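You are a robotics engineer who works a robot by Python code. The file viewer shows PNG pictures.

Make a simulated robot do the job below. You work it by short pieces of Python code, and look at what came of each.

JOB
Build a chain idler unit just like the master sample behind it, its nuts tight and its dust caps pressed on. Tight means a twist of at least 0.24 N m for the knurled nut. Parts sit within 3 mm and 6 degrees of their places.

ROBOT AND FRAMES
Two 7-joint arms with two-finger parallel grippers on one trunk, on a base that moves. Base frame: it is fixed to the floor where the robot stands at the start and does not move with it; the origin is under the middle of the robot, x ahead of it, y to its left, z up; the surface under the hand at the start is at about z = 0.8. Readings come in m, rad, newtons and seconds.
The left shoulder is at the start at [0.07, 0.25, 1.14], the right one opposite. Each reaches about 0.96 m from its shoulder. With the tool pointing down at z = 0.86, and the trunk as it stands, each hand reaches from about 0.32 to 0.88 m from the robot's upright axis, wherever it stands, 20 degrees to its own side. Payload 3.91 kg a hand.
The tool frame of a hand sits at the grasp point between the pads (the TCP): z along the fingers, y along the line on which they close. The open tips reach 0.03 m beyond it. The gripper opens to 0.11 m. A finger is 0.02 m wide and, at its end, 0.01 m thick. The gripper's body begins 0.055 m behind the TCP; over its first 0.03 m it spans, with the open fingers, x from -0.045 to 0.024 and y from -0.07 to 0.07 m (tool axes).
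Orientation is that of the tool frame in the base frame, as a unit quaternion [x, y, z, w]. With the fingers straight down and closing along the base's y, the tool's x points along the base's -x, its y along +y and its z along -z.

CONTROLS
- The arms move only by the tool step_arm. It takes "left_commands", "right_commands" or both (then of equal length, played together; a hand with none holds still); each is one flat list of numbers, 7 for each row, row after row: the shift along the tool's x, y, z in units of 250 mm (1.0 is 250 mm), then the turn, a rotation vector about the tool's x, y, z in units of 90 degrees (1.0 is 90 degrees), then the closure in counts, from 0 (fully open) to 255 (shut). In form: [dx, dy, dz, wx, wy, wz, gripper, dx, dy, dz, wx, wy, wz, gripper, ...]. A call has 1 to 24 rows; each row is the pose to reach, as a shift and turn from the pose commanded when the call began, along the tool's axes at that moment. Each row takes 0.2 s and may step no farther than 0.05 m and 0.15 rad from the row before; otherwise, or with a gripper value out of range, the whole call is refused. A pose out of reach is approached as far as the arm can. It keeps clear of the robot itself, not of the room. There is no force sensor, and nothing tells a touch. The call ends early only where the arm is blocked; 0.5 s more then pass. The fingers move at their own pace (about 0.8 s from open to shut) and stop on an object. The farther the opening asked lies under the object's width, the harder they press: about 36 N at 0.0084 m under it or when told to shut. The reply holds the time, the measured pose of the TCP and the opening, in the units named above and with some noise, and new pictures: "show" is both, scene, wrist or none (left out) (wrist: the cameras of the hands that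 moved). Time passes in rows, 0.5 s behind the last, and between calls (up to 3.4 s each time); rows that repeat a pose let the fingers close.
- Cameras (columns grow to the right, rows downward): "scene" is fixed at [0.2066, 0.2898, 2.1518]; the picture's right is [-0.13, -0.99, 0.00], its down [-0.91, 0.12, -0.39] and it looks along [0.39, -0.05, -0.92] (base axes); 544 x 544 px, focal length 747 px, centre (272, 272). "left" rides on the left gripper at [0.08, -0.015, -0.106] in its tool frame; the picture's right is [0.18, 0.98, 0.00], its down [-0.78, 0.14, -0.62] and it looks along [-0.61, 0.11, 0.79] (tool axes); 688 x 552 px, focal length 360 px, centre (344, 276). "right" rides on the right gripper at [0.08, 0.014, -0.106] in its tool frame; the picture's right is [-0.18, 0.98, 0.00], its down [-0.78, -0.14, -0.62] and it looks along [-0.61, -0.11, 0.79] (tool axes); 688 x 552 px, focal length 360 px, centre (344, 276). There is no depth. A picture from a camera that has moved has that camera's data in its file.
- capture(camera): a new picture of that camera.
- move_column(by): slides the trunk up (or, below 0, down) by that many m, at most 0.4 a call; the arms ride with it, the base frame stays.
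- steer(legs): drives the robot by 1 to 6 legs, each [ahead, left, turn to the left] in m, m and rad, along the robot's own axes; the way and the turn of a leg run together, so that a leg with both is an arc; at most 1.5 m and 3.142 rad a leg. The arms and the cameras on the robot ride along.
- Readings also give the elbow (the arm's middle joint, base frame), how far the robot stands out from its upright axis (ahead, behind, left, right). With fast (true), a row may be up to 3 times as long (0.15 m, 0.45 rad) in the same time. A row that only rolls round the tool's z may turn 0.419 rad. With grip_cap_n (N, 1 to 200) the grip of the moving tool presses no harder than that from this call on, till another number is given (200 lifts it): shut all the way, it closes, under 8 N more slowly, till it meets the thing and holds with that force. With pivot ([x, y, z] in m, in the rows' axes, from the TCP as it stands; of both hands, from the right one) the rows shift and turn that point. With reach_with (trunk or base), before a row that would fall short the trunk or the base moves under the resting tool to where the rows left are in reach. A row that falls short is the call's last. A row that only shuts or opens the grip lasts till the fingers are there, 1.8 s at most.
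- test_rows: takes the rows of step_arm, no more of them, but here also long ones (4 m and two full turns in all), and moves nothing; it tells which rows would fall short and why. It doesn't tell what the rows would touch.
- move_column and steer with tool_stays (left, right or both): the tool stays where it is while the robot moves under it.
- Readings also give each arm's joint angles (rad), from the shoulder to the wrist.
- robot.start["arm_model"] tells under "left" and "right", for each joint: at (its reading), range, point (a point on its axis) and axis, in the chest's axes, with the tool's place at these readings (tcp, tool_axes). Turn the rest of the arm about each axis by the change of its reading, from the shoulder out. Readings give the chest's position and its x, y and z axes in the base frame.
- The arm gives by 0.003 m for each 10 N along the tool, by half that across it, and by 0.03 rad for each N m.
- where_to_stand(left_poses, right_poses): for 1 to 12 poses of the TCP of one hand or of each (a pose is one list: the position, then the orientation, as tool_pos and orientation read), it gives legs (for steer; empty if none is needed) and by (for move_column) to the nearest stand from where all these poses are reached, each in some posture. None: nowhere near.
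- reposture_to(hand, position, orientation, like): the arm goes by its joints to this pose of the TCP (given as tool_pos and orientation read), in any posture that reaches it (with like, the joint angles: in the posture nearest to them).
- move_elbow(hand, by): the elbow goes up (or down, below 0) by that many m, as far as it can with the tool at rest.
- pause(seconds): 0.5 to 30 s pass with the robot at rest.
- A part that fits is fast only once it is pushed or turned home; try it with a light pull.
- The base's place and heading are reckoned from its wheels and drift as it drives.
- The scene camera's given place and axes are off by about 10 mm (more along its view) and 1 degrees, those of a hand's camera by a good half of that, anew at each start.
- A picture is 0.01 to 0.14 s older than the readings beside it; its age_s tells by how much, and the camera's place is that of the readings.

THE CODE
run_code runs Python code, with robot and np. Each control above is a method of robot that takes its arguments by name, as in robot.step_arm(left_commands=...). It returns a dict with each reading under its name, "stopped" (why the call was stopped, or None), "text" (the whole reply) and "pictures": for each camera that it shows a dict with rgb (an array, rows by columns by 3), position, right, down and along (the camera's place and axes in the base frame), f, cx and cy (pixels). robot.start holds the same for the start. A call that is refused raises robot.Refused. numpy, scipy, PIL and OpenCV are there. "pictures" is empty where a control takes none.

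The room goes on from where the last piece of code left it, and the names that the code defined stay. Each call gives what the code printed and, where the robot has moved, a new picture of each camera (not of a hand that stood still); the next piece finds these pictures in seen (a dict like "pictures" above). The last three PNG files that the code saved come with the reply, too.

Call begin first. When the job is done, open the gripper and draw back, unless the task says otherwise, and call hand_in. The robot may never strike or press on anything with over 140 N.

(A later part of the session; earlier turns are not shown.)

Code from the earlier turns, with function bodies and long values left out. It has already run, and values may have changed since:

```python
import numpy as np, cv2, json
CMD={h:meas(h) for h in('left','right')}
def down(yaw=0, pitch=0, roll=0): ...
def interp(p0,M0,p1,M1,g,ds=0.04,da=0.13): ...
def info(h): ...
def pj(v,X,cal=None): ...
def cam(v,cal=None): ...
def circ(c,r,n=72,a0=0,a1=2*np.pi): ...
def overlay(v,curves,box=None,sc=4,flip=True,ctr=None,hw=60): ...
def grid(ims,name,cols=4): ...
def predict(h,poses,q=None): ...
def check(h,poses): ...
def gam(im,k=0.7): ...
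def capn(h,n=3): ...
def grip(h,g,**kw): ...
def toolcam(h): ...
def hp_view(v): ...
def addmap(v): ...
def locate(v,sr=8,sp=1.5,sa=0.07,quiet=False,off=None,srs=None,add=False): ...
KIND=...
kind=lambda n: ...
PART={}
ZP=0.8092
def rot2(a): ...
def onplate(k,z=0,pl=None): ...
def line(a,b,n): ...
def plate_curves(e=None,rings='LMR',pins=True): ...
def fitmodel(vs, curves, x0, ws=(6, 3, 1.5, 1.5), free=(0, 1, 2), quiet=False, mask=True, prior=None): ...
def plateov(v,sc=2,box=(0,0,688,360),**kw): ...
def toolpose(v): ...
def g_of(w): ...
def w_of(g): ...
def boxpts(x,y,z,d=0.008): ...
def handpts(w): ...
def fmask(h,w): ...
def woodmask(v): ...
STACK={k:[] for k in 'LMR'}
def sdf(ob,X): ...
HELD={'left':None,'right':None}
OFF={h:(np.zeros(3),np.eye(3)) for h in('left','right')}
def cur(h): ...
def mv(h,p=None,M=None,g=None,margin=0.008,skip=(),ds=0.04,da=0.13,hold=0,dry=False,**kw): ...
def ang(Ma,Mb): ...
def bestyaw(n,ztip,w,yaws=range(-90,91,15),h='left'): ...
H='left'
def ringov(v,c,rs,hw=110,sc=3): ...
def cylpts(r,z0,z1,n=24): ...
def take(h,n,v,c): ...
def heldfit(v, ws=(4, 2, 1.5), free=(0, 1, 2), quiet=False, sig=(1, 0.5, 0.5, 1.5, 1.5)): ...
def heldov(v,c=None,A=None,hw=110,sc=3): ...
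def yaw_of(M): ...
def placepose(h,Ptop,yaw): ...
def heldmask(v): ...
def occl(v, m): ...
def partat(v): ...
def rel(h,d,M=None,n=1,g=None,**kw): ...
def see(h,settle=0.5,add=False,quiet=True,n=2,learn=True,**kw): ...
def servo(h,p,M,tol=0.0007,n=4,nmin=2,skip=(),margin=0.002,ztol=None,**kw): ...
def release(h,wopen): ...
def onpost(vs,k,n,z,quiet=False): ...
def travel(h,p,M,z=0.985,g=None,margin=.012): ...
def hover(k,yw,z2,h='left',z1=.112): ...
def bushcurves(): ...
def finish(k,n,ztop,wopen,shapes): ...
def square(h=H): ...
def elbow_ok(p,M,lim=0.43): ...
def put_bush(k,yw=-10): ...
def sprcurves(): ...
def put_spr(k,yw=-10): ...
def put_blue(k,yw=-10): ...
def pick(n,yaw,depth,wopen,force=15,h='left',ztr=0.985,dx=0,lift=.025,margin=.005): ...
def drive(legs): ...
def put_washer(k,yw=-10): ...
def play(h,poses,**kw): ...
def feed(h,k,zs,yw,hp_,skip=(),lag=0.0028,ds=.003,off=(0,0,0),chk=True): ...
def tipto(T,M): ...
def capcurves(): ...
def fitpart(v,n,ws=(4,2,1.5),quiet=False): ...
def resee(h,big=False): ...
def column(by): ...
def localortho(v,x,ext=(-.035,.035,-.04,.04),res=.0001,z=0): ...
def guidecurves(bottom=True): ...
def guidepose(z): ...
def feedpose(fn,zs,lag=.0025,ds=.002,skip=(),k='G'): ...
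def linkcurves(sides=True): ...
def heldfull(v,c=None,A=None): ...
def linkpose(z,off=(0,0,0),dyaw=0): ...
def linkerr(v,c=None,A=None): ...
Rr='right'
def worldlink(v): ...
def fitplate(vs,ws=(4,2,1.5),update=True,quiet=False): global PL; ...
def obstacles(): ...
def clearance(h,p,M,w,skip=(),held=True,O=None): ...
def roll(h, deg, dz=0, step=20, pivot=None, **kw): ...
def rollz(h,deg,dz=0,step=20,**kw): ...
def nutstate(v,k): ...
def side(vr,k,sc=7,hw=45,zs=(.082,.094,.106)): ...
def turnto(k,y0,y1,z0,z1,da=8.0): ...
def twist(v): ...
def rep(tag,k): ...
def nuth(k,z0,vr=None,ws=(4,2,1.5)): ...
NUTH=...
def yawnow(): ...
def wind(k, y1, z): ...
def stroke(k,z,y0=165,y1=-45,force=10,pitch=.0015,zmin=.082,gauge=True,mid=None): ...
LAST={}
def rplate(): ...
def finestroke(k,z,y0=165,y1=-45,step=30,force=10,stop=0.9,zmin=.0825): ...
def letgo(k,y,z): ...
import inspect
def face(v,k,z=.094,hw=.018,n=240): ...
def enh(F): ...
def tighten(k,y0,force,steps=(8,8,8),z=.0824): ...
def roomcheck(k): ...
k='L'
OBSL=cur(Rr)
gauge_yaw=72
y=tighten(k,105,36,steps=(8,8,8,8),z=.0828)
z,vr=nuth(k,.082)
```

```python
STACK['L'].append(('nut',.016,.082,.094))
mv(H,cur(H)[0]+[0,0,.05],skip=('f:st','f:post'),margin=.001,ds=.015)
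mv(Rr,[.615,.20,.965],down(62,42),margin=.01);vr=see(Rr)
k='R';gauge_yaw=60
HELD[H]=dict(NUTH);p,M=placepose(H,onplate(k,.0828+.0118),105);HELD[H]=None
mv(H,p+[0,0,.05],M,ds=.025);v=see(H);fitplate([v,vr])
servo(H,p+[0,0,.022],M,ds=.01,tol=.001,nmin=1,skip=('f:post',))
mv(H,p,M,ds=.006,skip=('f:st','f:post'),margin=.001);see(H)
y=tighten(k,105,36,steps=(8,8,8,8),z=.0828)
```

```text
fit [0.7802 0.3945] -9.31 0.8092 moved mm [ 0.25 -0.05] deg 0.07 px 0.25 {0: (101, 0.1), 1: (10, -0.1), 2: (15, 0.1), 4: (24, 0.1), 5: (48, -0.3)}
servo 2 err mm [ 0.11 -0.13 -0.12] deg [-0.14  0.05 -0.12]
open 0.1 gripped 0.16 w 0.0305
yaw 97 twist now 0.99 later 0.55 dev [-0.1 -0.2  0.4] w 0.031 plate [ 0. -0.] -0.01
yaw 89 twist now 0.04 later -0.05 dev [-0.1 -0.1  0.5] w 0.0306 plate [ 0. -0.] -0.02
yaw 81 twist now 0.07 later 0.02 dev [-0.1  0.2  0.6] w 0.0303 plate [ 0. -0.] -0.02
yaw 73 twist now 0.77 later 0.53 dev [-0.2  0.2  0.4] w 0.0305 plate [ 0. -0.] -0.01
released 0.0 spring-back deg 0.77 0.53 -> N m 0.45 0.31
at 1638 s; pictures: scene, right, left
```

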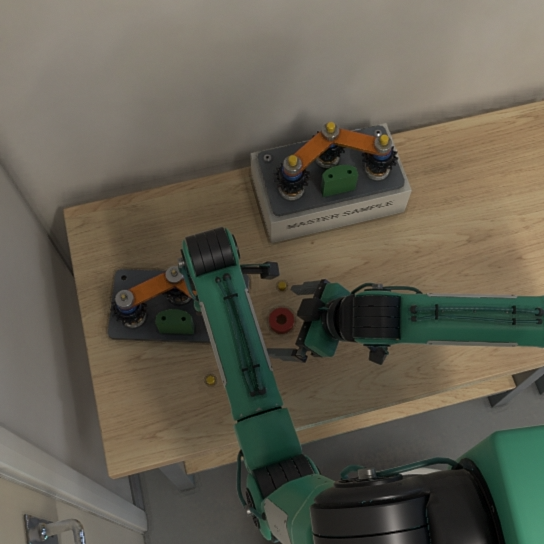

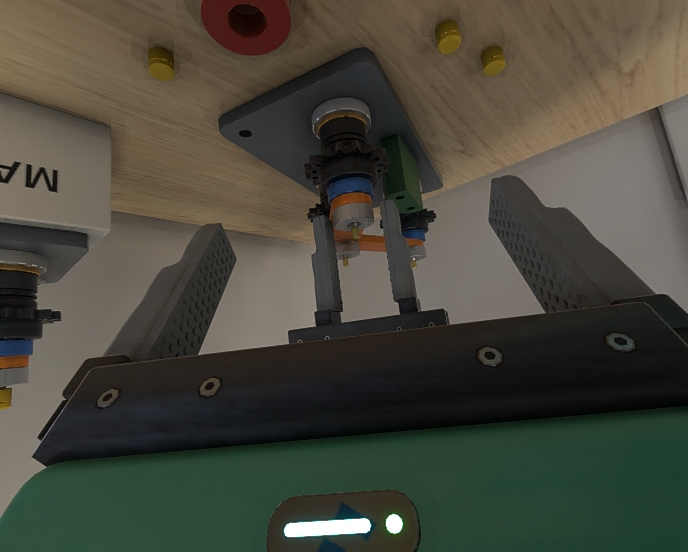

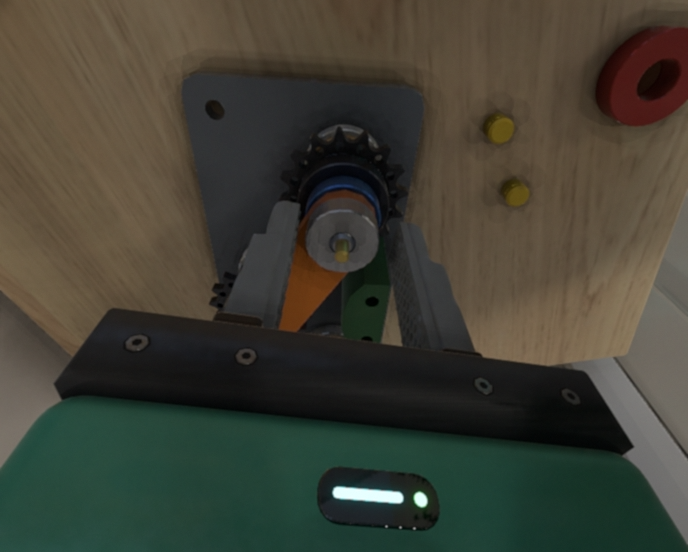

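```python
_take=globals().get('_take',take)
def take(h,n,v,c):
    _take(h,n,v,c)
    if n[:3]=='cap': HELD[h]['curves']=capcurves()
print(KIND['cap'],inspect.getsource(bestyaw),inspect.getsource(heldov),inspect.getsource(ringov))
mv(H,cur(H)[0]+[0,0,.055],skip=('f:st','f:post'),margin=.001,ds=.015)
mv(Rr,[.58,.06,1.0],down(62,42),margin=.01)
for n in ('cap2','cap3'):
    c=PART[n]
    for yw in (0,30,60,90,112,135):
        p=np.r_[c[:2],c[2]-.0118+.03];M=down(yw);poses=interp(*CMD[H],p-OFF[H][0],OFF[H][1].T@M,0,.03,.1);o=predict(H,poses)
        print(n,yw,clearance(H,p,M,.03,skip=('table',n))[:2],check(H,poses),o[-1][0].round(2))
```

```text
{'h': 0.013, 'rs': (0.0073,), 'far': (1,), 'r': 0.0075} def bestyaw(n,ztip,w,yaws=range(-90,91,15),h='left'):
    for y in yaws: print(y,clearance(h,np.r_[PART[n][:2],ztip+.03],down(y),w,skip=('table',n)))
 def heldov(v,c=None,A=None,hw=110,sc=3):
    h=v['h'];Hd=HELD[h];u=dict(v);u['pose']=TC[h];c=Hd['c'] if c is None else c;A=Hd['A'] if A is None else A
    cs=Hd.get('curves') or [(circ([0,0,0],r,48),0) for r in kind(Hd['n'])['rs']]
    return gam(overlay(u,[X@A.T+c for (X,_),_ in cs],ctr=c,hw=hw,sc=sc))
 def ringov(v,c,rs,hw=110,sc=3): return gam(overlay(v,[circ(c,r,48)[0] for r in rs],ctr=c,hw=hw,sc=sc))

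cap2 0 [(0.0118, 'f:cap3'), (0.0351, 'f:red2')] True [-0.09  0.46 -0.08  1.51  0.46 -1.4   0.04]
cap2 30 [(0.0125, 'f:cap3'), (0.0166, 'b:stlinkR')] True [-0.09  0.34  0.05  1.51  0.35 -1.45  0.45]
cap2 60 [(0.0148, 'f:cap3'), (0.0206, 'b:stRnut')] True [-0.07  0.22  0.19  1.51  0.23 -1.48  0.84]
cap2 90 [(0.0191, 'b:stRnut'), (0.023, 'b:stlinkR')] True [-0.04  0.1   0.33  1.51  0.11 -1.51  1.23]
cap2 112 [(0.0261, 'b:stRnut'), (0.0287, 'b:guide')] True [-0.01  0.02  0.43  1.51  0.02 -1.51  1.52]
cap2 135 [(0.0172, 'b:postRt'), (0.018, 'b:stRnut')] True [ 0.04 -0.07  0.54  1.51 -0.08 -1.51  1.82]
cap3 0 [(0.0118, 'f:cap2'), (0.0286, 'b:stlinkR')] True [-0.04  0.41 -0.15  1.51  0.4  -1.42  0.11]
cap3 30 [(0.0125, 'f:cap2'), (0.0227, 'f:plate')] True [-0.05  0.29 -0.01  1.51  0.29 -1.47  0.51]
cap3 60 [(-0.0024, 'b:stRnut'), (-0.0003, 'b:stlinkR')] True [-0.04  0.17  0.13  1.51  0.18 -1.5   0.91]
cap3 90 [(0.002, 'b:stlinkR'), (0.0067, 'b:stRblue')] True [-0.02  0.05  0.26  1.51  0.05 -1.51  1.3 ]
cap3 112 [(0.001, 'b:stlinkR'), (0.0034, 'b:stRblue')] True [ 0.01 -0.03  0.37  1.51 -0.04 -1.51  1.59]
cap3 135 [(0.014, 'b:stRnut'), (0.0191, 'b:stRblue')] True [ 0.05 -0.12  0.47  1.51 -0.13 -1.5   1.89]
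at 1640 s; pictures: scene, right, left
```

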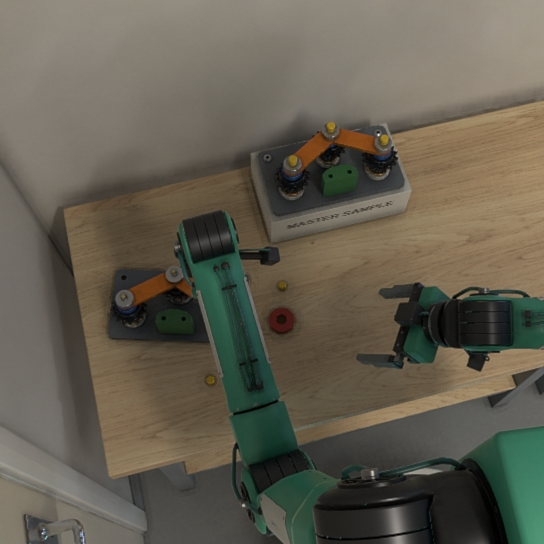

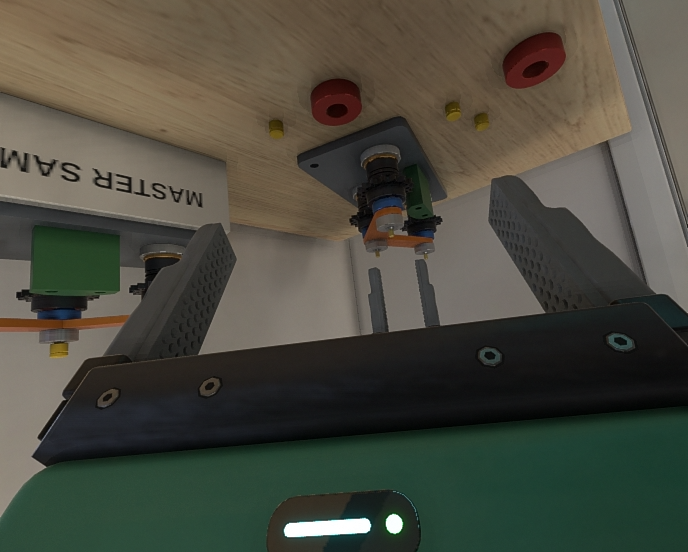

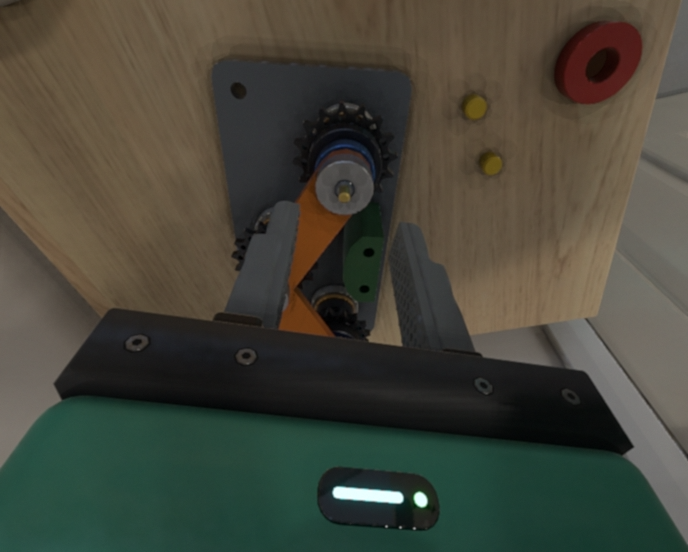

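```python
ims=pick('cap2',0,.0117,.028,force=5,ztr=.98);square();grid(ims,'c2_a.png',2)
```

```text
clear [(0.0124, 'f:cap3'), (0.0356, 'f:red2'), (0.0433, 'b:stRteeth')]
fit [0.5763 0.3574] 0.0 0.81029 moved mm [-0.02  0.1 ] deg 0.0 px 0.15 {0: (26, 0.1), 1: (23, 0.1)}
servo 2 err mm [ 0.3  -0.09 -0.15] deg [-0.06  0.02  0.11]
fit [0.5762 0.3573] 0.0 0.81029 moved mm [-0.18 -0.03] deg 0.0 px 0.13 {0: (9, -0.1), 1: (12, -0.1)}
w 0.0146 0.0146 in tool [ 0.72  0.18 18.17] tilt [ 0.14 -0.08]
held shift mm [ 0.   -0.01 -0.07] tilt [0. 0. 0.] n [9, 13] res 0.17 c [ 0.72  0.16 18.09]
left pos [0.5763 0.3555 0.8615] err mm [ 0.  -2.4  1.5] deg [-0.04  0.12  0.2 ] w 0.0145 q [-0.103, 0.463, -0.051, 1.618, 0.457, -1.489, 0.066] elb [0.2077, 0.368, 1.1024] chest [0.1589, -0.0579, 1.4609]
at 1656 s; pictures: scene, left, c2_a.png
```

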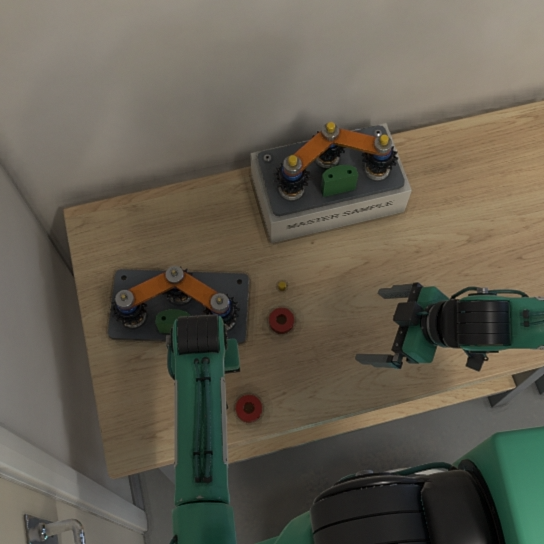

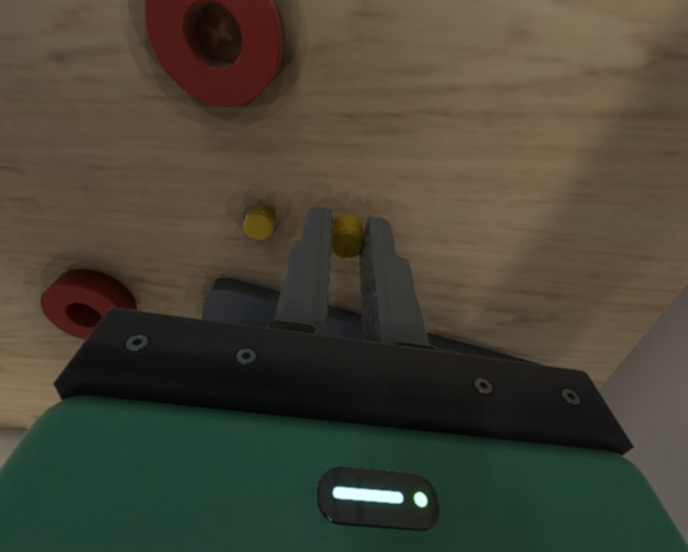

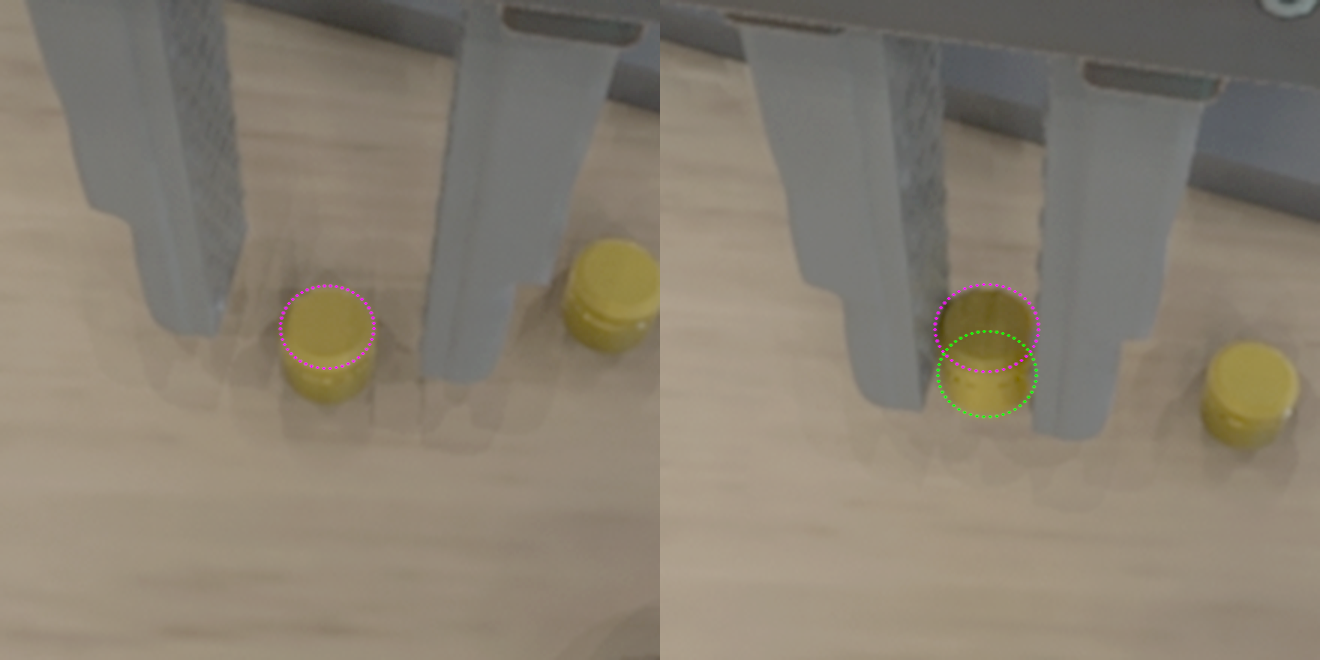

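```python
k='L';CH=.013;yw=72
mv(H,np.r_[cur(H)[0][:2],.985],skip=('table',),margin=.004,ds=.02)
p,M=placepose(H,onplate(k,.135+CH),yw);mv(H,p,M,ds=.025,da=.1);v=see(H);fitplate([v]);heldfit(v)
mv(Rr,[.65,.29,.97],down(68,42),margin=.01);vr=see(Rr)
p,M=placepose(H,onplate(k,.108+CH),yw);v=servo(H,p,M,ds=.008,tol=.0006,skip=('h:post',));vr=see(Rr,settle=0,n=4);fitplate([v,vr]);heldfit(v)
print('part at',((partat(v)-onplate(k))*1000).round(2))
def capview(v,vr,k):
    nip=[circ(onplate(k,z_),.003,16)[0] for z_ in (.095,.104)]
    cs=[]
    if HELD[H]:
        p,M=v['tp'];cs=[(X@HELD[H]['A'].T+HELD[H]['c'])@M.T+p for (X,_),_ in capcurves()];cs=[c[::2] for c in cs]
    return [gam(overlay(vr,nip+cs,ctr=onplate(k,.105),hw=30,sc=11)),gam(overlay(v,nip+cs,ctr=onplate(k,.105),hw=55,sc=6))]
grid(capview(v,vr,k),'c2_b.png',2)
```

```text
fit [0.7803 0.3947] -9.2 0.8092 moved mm [0.12 0.18] deg 0.1 px 0.16 {0: (24, -0.2), 1: (28, -0.0), 2: (13, 0.1), 4: (24, -0.1)}
held shift mm [-0.12 -0.15  0.16] tilt [0. 0. 0.] n [9, 12] res 0.31 c [ 0.6   0.03 18.33]
servo 4 err mm [-0.43 -0.91 -0.09] deg [0.12 0.07 0.06]
fit [0.7799 0.3945] -9.4 0.8092 moved mm [-0.37 -0.18] deg -0.2 px 0.16 {0: (59, 0.1), 1: (25, 0.1), 2: (27, 0.1), 4: (24, -0.2), 5: (24, -0.7)}
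held shift mm [0.11 0.02 0.18] tilt [0. 0. 0.] n [9, 13] res 0.17 c [ 0.83  0.19 18.35]
part at [ -0.4   -0.9  120.91]
at 1668 s; pictures: scene, right, left, c2_b.png
```

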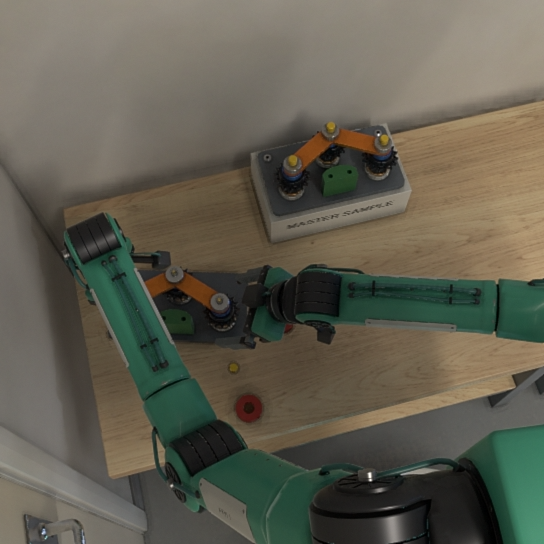

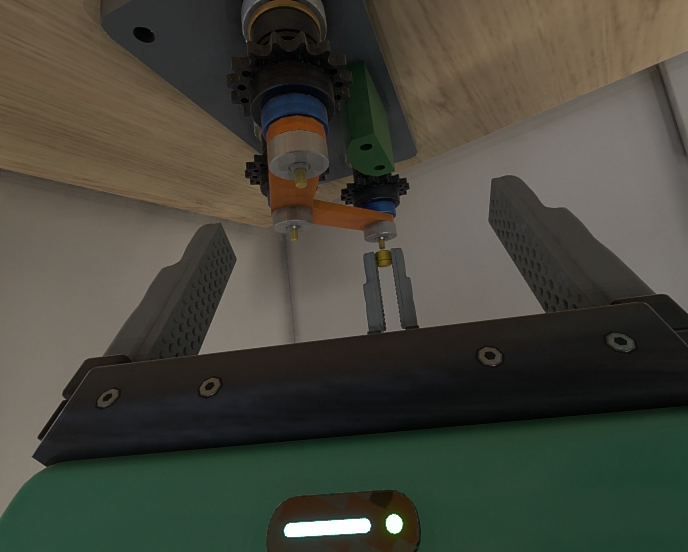

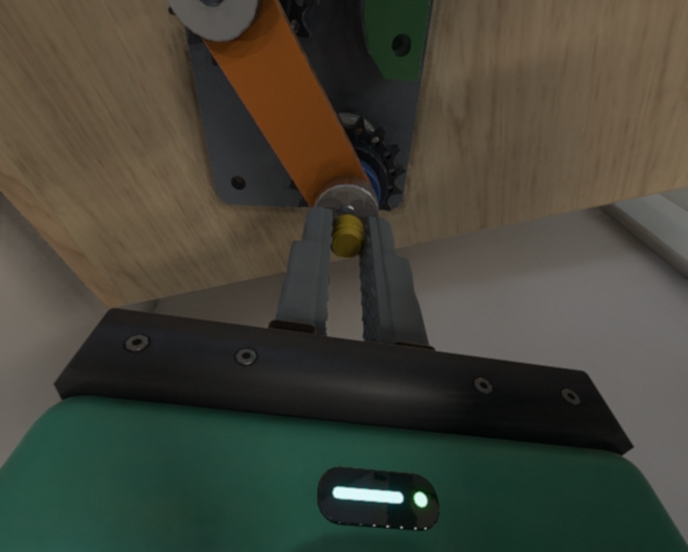

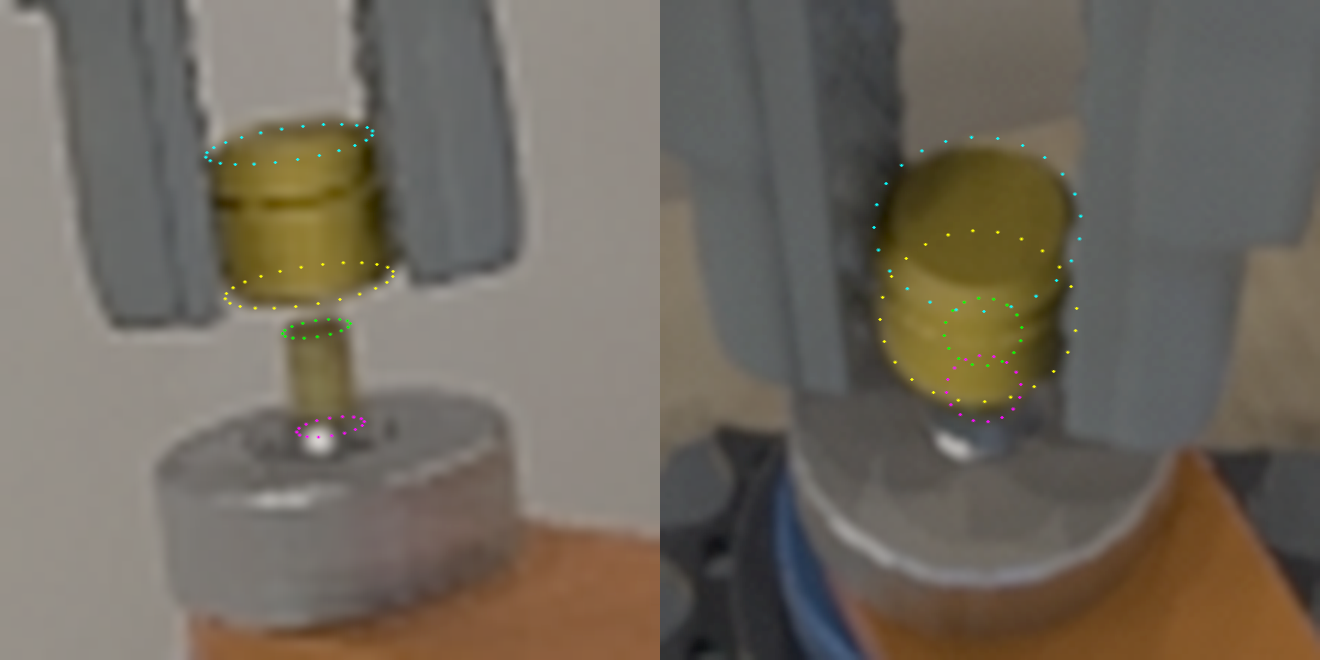

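```python
def capfeed(k,zs,yw,lag=.002):
    ims=[]
    for z in zs:
        p,M=placepose(H,onplate(k,z+CH),yw);mv(H,p,M,ds=.002,skip=('h:','f:st','f:post'),margin=.001)
        v=see(H,learn=False);vr=see(Rr,settle=0,learn=False,n=3);c,A=heldfit(v,quiet=True,free=(1,2),sig=(1,1,3,1,1))
        print('z',round(z*1000,1),'dev',(v['dev'][0]*1000).round(1),v['dev'][1].round(2),'slip',((c-HELD[H]['c'])*1000).round(1),'w',v['w'])
        ims.append(gam(overlay(vr,[circ(onplate(k,z_),.0075,16)[0] for z_ in (.095,.108)],ctr=onplate(k,.103),hw=25,sc=8)))
        if v['dev'][0][2]>lag or (c-HELD[H]['c'])[2]<-.002: print('RESISTS');break
    return ims
p,M=placepose(H,onplate(k,.1055+CH),yw);v=servo(H,p,M,ds=.003,tol=.0004,n=7,skip=('h:post','f:post'))
ims=capfeed(k,(.1035,.1015,.0995,.0975,.096),yw);grid(ims,'c2_c.png',3)
```

```text
servo 7 err mm [ 0.44  0.11 -0.04] deg [-0.13 -0.02 -0.23]
z 103.5 dev [ 0.3  0.2 -0.6] [0.31 0.01 0.27] slip [0.  0.  0.3] w 0.0145
z 101.5 dev [ 0.2  0.3 -0.5] [ 0.3  -0.01  0.27] slip [ 0.  -0.2  0.9] w 0.0145
z 99.5 dev [ 0.5  0.3 -0. ] [0.28 0.08 0.27] slip [ 0.  -0.1  0.9] w 0.0145
z 97.5 dev [ 0.3 -0.1  0.3] [0.32 0.   0.26] slip [ 0.  -0.1  0.8] w 0.0145
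z 96.0 dev [0.1 0.2 0.8] [ 0.32 -0.02  0.27] slip [ 0.  -0.2  0.8] w 0.0145
at 1680 s; pictures: scene, left, c2_c.png
```

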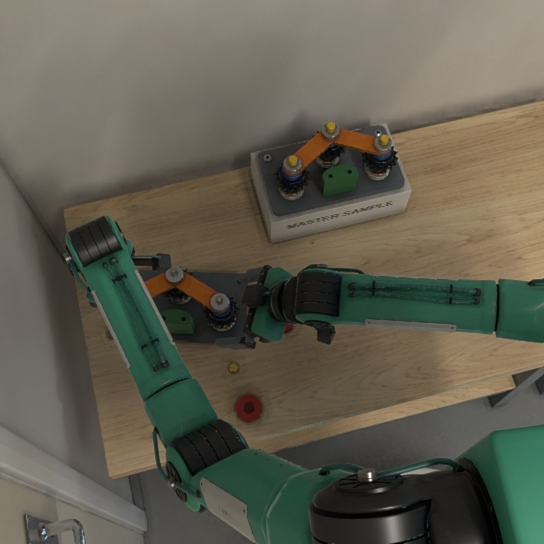

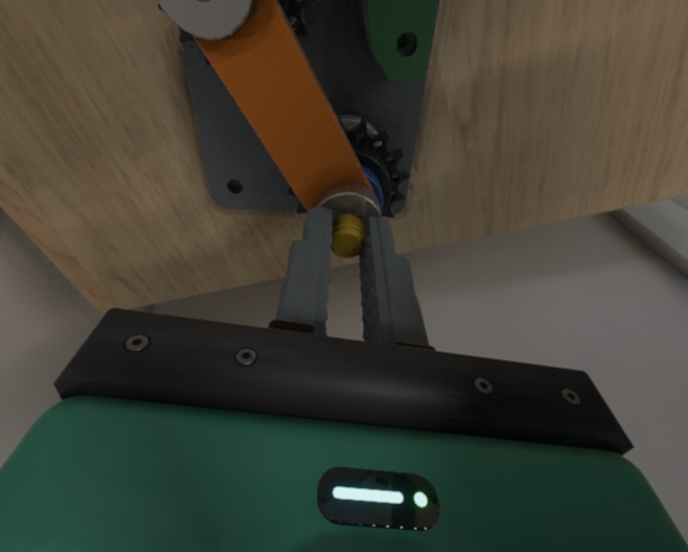

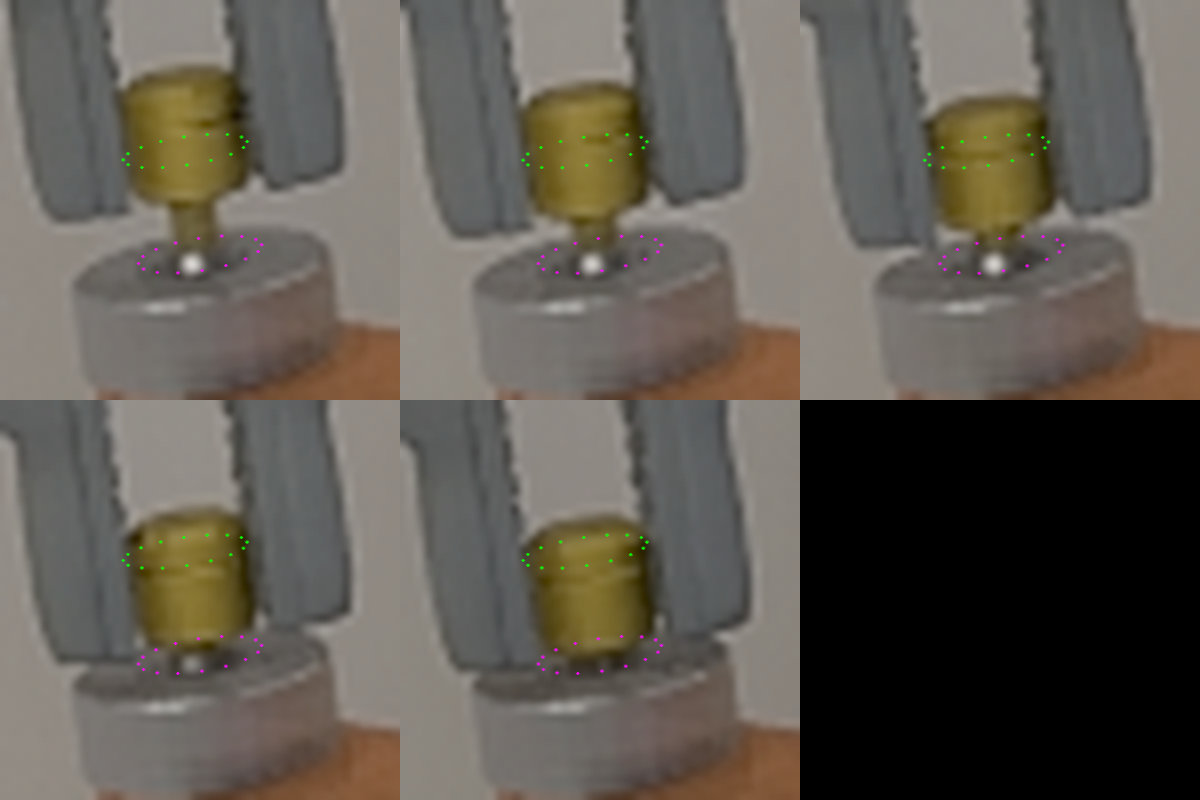

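```python
def caph(k,z0,vr=None,ws=(3,2,1.5)):
    vr=vr or see(Rr,settle=0,learn=False,n=4);c=onplate(k,z0);d=cam(vr)[0]-c;a=np.arctan2(d[1],d[0])
    cs=[(circ([0,0,0],.0068,16,a+np.pi-.7,a+np.pi+.7),0),(circ([0,0,-.0127],.0072,16,a-.7,a+.7),0)]
    x=fitmodel([vr],cs,[c[0],c[1],0,c[2]],ws=ws,free=(3,),quiet=True,prior=[1]);return x[3]-ZP,vr
def capim(vr,k,zs=(.095,.108)): return gam(overlay(vr,[circ(onplate(k,z_),.0075,16)[0] for z_ in zs],ctr=onplate(k,.103),hw=25,sc=8))
release(H,.028);zc,vr=caph(k,.110);print('cap top',zc);ims=[capim(vr,k)]
STACK[k].append(('cap',.0075,.095,.110))
mv(H,cur(H)[0]+[0,0,.024],skip=('f:st','f:post'),margin=.001,ds=.008)
grip(H,255,grip_cap_n=20)
p=onplate(k,.114+.031);v=servo(H,p,down(yw),ds=.004,tol=.0007,skip=('f:st','f:post'));zc,vr=caph(k,.110);print('cap top',zc,v['w']);ims.append(capim(vr,k))
grid(ims,'c2_d.png',2)
```

```text
cap top 0.10960592348740972
servo 2 err mm [-0.19 -0.4   0.  ] deg [ 0.17 -0.08 -0.23]
cap top 0.10942879392948712 0.0
at 1687 s; pictures: scene, left, c2_d.png
```

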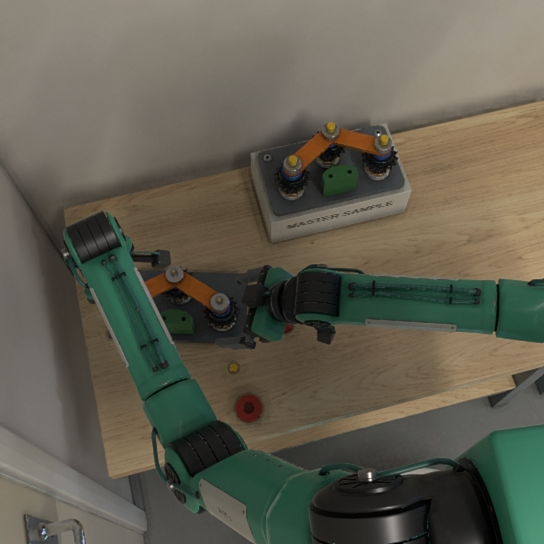

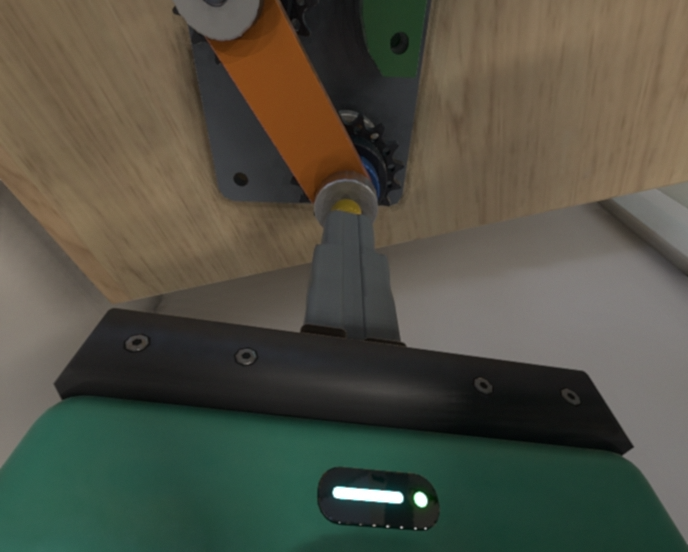

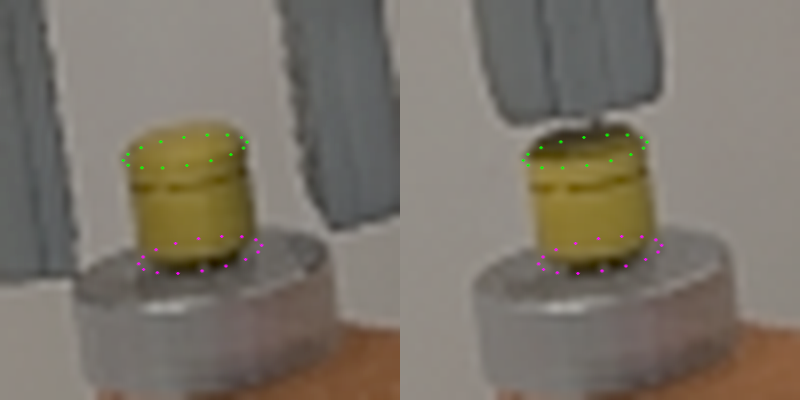

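```python
def press(k,yw,fmax=30,z0=.112,dz=.002):
    z=z0;ims=[]
    while z>.09:
        mv(H,onplate(k,z+.031),down(yw),ds=.002,skip=('f:st','f:post'),margin=.001);v=see(H,learn=False);d=v['dev'][0]
        F=d[2]/.0003;print('cmd',round(z*1000,1),'tip at',round((z+d[2])*1000,2),'xy',(d[:2]*1000).round(1),'F~',round(F),'w',v['w'])
        if F>=fmax or np.linalg.norm(d[:2])>.003: break
        z-=dz
    vr=see(Rr,settle=0,learn=False,n=3);ims.append(capim(vr,k))
    mv(H,onplate(k,.122+.031),down(yw),ds=.004,skip=('f:st','f:post'),margin=.001);see(H)
    zc,vr=caph(k,.108);print('cap top',round(zc*1000,2));ims.append(capim(vr,k));return ims
grid(press(k,yw),'c2_e.png',2)
```

```text
cmd 112.0 tip at 112.76 xy [-0.1  0.1] F~ 3 w 0.0
cmd 110.0 tip at 110.17 xy [-0.3 -0.9] F~ 1 w 0.0
cmd 108.0 tip at 110.04 xy [-0.2 -0.8] F~ 7 w 0.0
cmd 106.0 tip at 110.0 xy [-0.  -0.6] F~ 13 w 0.0
cmd 104.0 tip at 109.97 xy [ 0.2 -0.7] F~ 20 w 0.0
cmd 102.0 tip at 109.93 xy [ 0.5 -1. ] F~ 26 w 0.0
cmd 100.0 tip at 109.91 xy [ 0.7 -1.2] F~ 33 w 0.0
cap top 109.62
at 1697 s; pictures: scene, left, c2_e.png
```

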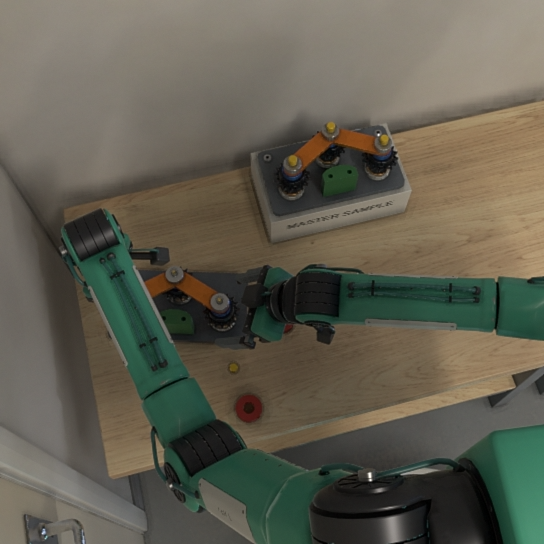

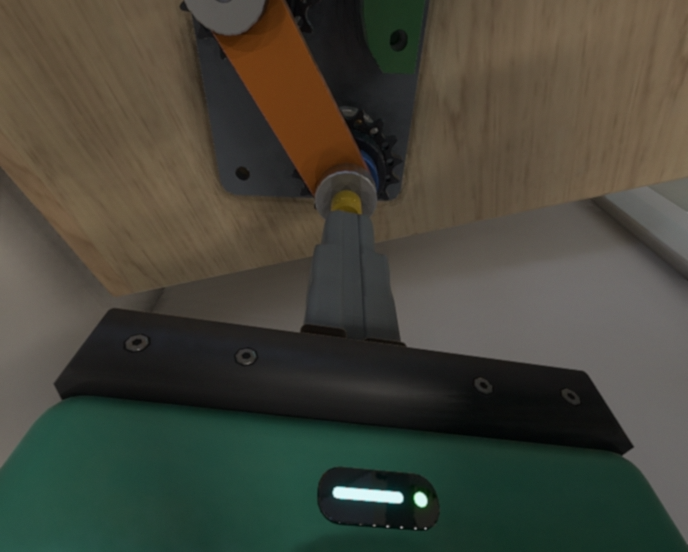

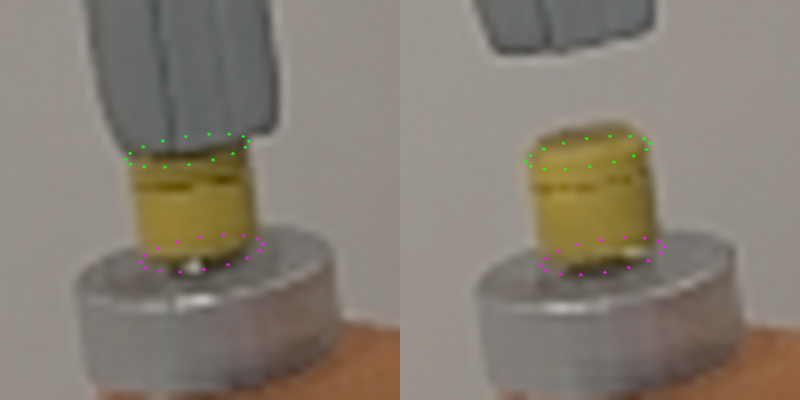

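```python
O=obstacles()
for n,o in O.items():
    if n[0]=='m' or 'plinth' in n: print(n,o)
vL=see(Rr,settle=0,learn=False,n=10);print(cam(vL)[0],cam(vL)[0]-onplate('L',.1),vL['tp'][0])
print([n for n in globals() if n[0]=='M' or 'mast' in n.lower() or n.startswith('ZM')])
```

```text
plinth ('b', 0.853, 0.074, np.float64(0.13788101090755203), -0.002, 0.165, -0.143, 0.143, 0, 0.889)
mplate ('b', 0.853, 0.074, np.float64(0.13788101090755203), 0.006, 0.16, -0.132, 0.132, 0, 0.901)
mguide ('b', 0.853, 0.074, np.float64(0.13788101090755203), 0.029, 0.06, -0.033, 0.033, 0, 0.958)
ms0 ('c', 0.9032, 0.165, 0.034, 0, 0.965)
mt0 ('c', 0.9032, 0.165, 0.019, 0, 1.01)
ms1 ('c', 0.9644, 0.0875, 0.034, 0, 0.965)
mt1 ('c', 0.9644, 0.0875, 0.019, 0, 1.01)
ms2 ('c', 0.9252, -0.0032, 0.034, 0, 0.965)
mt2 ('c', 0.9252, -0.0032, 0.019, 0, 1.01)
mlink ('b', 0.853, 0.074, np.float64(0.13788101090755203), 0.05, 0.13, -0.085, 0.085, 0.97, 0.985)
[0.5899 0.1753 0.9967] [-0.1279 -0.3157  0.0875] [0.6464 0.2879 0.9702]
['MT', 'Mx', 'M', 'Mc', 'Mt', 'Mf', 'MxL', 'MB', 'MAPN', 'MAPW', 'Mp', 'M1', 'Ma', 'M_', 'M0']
at 1697 s; pictures: none, as the robot has not moved
```

```python
MC=np.array([.9032,.165,1.0])
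mv(Rr,[.62,.12,1.06],down(45,42),margin=.01)
rel=OBSL[0]-onplate('L',.1);pm=MC+rot2(np.radians(-48))@rel;print(pm)
mv(Rr,pm,down(20,42),margin=.01);vM=see(Rr,n=10);print(cam(vM)[0]-MC)
mv(Rr,[.845,.145,1.04],down(15,48),margin=.012,ds=.025);vM2=see(Rr,n=10);info(Rr)
grid([gam(overlay(vL,[],ctr=onplate('L',.098),hw=28,sc=11)),gam(overlay(vM,[],ctr=MC-[0,0,.002],hw=28,sc=11)),gam(overlay(vM2,[],ctr=MC-[0,0,.002],hw=51,sc=6))],'cmp1.png',3)
```

```text
[0.7079 0.0806 1.0606]
[-0.315  -0.12    0.0874]
locate: too few 0
see: n 0 None
right pos [0.8441 0.1464 1.0422] err mm [-0.7  0.5 -2.1] deg [-0.01  0.04  0.28] w 0.1098 q [0.808, -0.199, -1.18, 1.005, -0.019, -1.004, 1.014] elb [0.5102, -0.2117, 1.197] chest [0.1608, -0.0559, 1.4608]
at 1703 s; pictures: scene, right, cmp1.png
```

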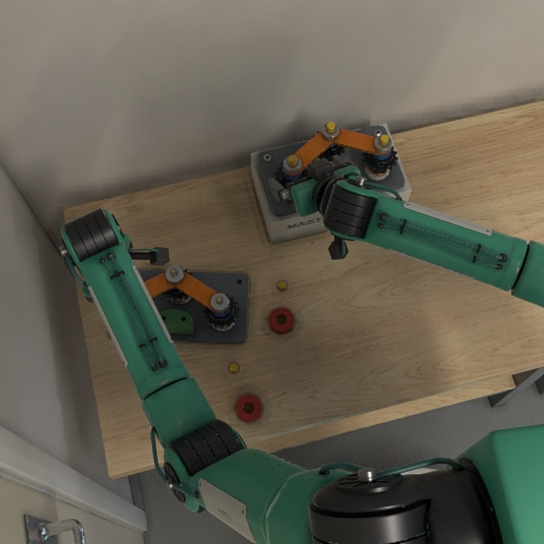

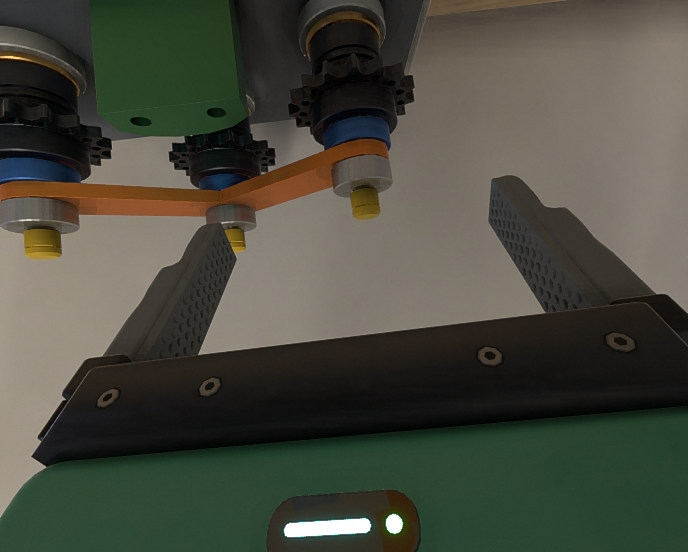

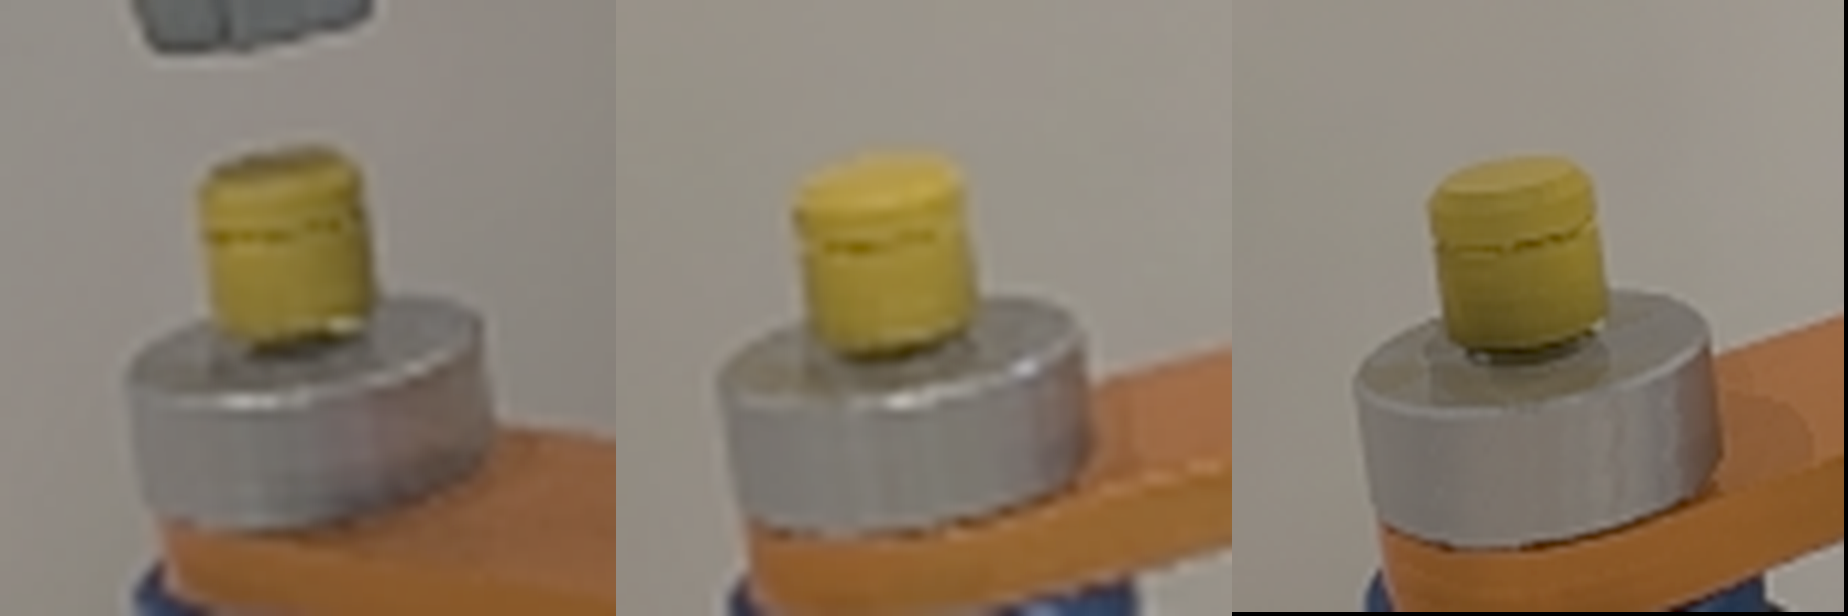

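```python
def elev(v,c,hw=.022,zlo=-.026,zhi=.018,s=.0001):
    d=c-cam(v)[0];d[2]=0;d/=np.linalg.norm(d);r=np.array([d[1],-d[0],0])
    U,Z=np.meshgrid(np.arange(-hw,hw,s),np.arange(zhi,zlo,-s));P=c+U[...,None]*r+Z[...,None]*[0,0,1];uv=pj(v,P).astype(np.float32)
    return cv2.remap(v['rgb'].astype(np.float32),uv[...,0],uv[...,1],cv2.INTER_CUBIC)
def capedges(v,c):
    E=elev(v,c);yl=(E[...,0]+E[...,1])/2-E[...,2];col=yl[70:200].mean(0);col=col-np.percentile(col,20);u0=int((np.arange(len(col))*col.clip(0)**2).sum()/(col.clip(0)**2).sum())
    pr=E[:,u0-30:u0+30].mean(1);return pr,E,u0
prs=[];Es=[]
for v_,c_ in ((vL,onplate('L',.1)),(vM,MC.copy())):
    pr,E,u0=capedges(v_,c_);prs.append(pr);Es.append(gam(E.clip(0,255).astype(np.uint8)));print(u0)
cv=np.full((440,600,3),255,np.uint8)
for pr,cl in zip(prs,((255,0,0),(0,0,255))):
    for j,sig in enumerate((pr.mean(1),(pr[:,0]+pr[:,1])/2-pr[:,2])):
        cv2.polylines(cv,[np.c_[(sig*2+j*320).astype(int),np.arange(len(sig))]],False,cl,1,cv2.LINE_AA)
for r_ in range(0,440,10): cv[r_,::4]=180
grid(Es+[cv],'cmp2.png',3)
```

```text
211
206
at 1703 s; pictures: cmp2.png
```

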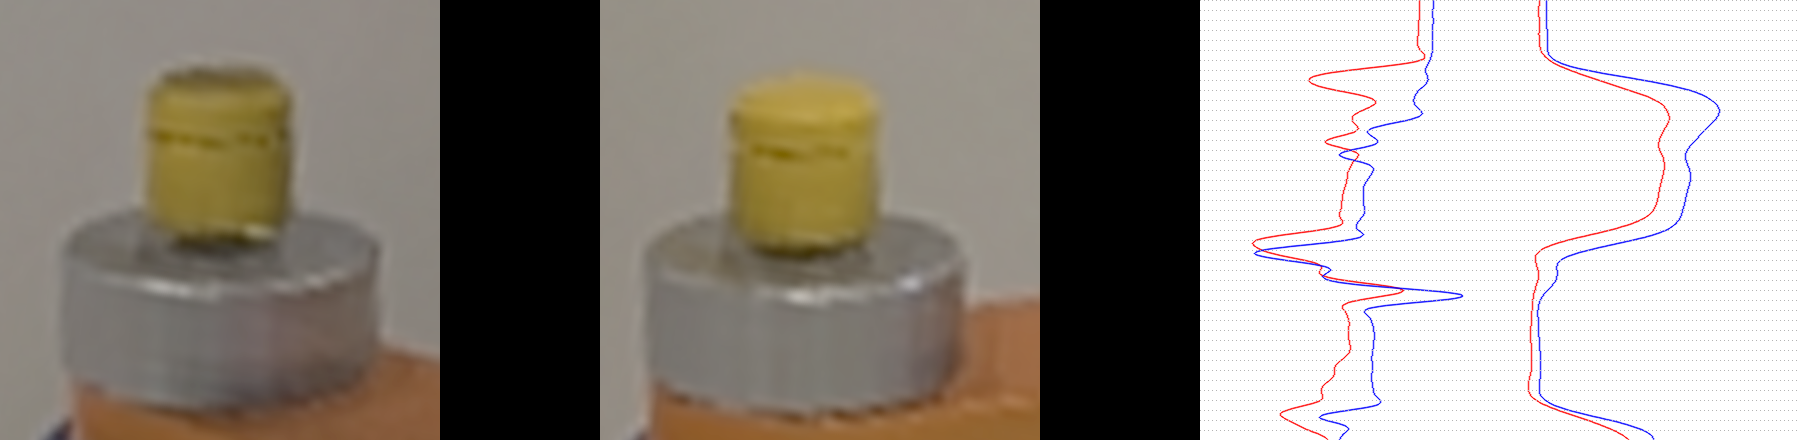

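```python
mv(Rr,[.72,.10,1.07],down(20,42),margin=.01,ds=.03);mv(Rr,[.62,.14,1.04],down(55,42),margin=.01);mv(Rr,*OBSL,margin=.01);vr=see(Rr)
def pull(k,yw,force=5,lifts=(.001,.002,.003)):
    zc,vr=caph(k,.109);print('before',round(zc*1000,2));ims=[capim(vr,k)]
    grip(H,g_of(.028));p=onplate(k,.0975+.031)
    mv(H,p+[0,0,.015],down(yw),ds=.006,skip=('f:st','f:post'),margin=.001);see(H)
    v=servo(H,p,down(yw),ds=.004,tol=.0006,n=5,nmin=1,skip=('f:st','f:post'),margin=.001)
    w=grip(H,255,grip_cap_n=force);v=see(H,learn=False);z0=v['tp'][0][2];print('w',w,'dev',(v['dev'][0]*1000).round(1))
    for d in lifts:
        mv(H,p+[0,0,d],ds=.002,skip=('f:st','f:post'),margin=.001);v=see(H,settle=0,learn=False);zc,vr=caph(k,.109)
        print('lift',d*1000,'hand rose',round((v['tp'][0][2]-z0)*1000,2),'cap top',round(zc*1000,2),'w',v['w'])
        if zc>.1108: break
    ims.append(capim(vr,k));grip(H,g_of(.028));v=see(H,learn=False);print('released: hand rose',round((v['tp'][0][2]-z0)*1000,2))
    mv(H,p+[0,0,.026],ds=.008,skip=('f:st','f:post'),margin=.001);see(H);zc,vr=caph(k,.109);print('after',round(zc*1000,2));ims.append(capim(vr,k));return ims
grid(pull(k,yw),'c2_f.png',3)
```

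```text
before 109.59
servo 4 err mm [ 0.11 -0.21  0.5 ] deg [-0.15 -0.27 -0.22]
w 0.0146 dev [-0.2 -0.3  0.7]
lift 1.0 hand rose 0.05 cap top 109.65 w 0.0146
lift 2.0 hand rose 0.44 cap top 109.69 w 0.0147
lift 3.0 hand rose 1.51 cap top 109.63 w 0.0147
released: hand rose 3.19
after 109.52
at 1724 s; pictures: scene, right, left, c2_f.png
```

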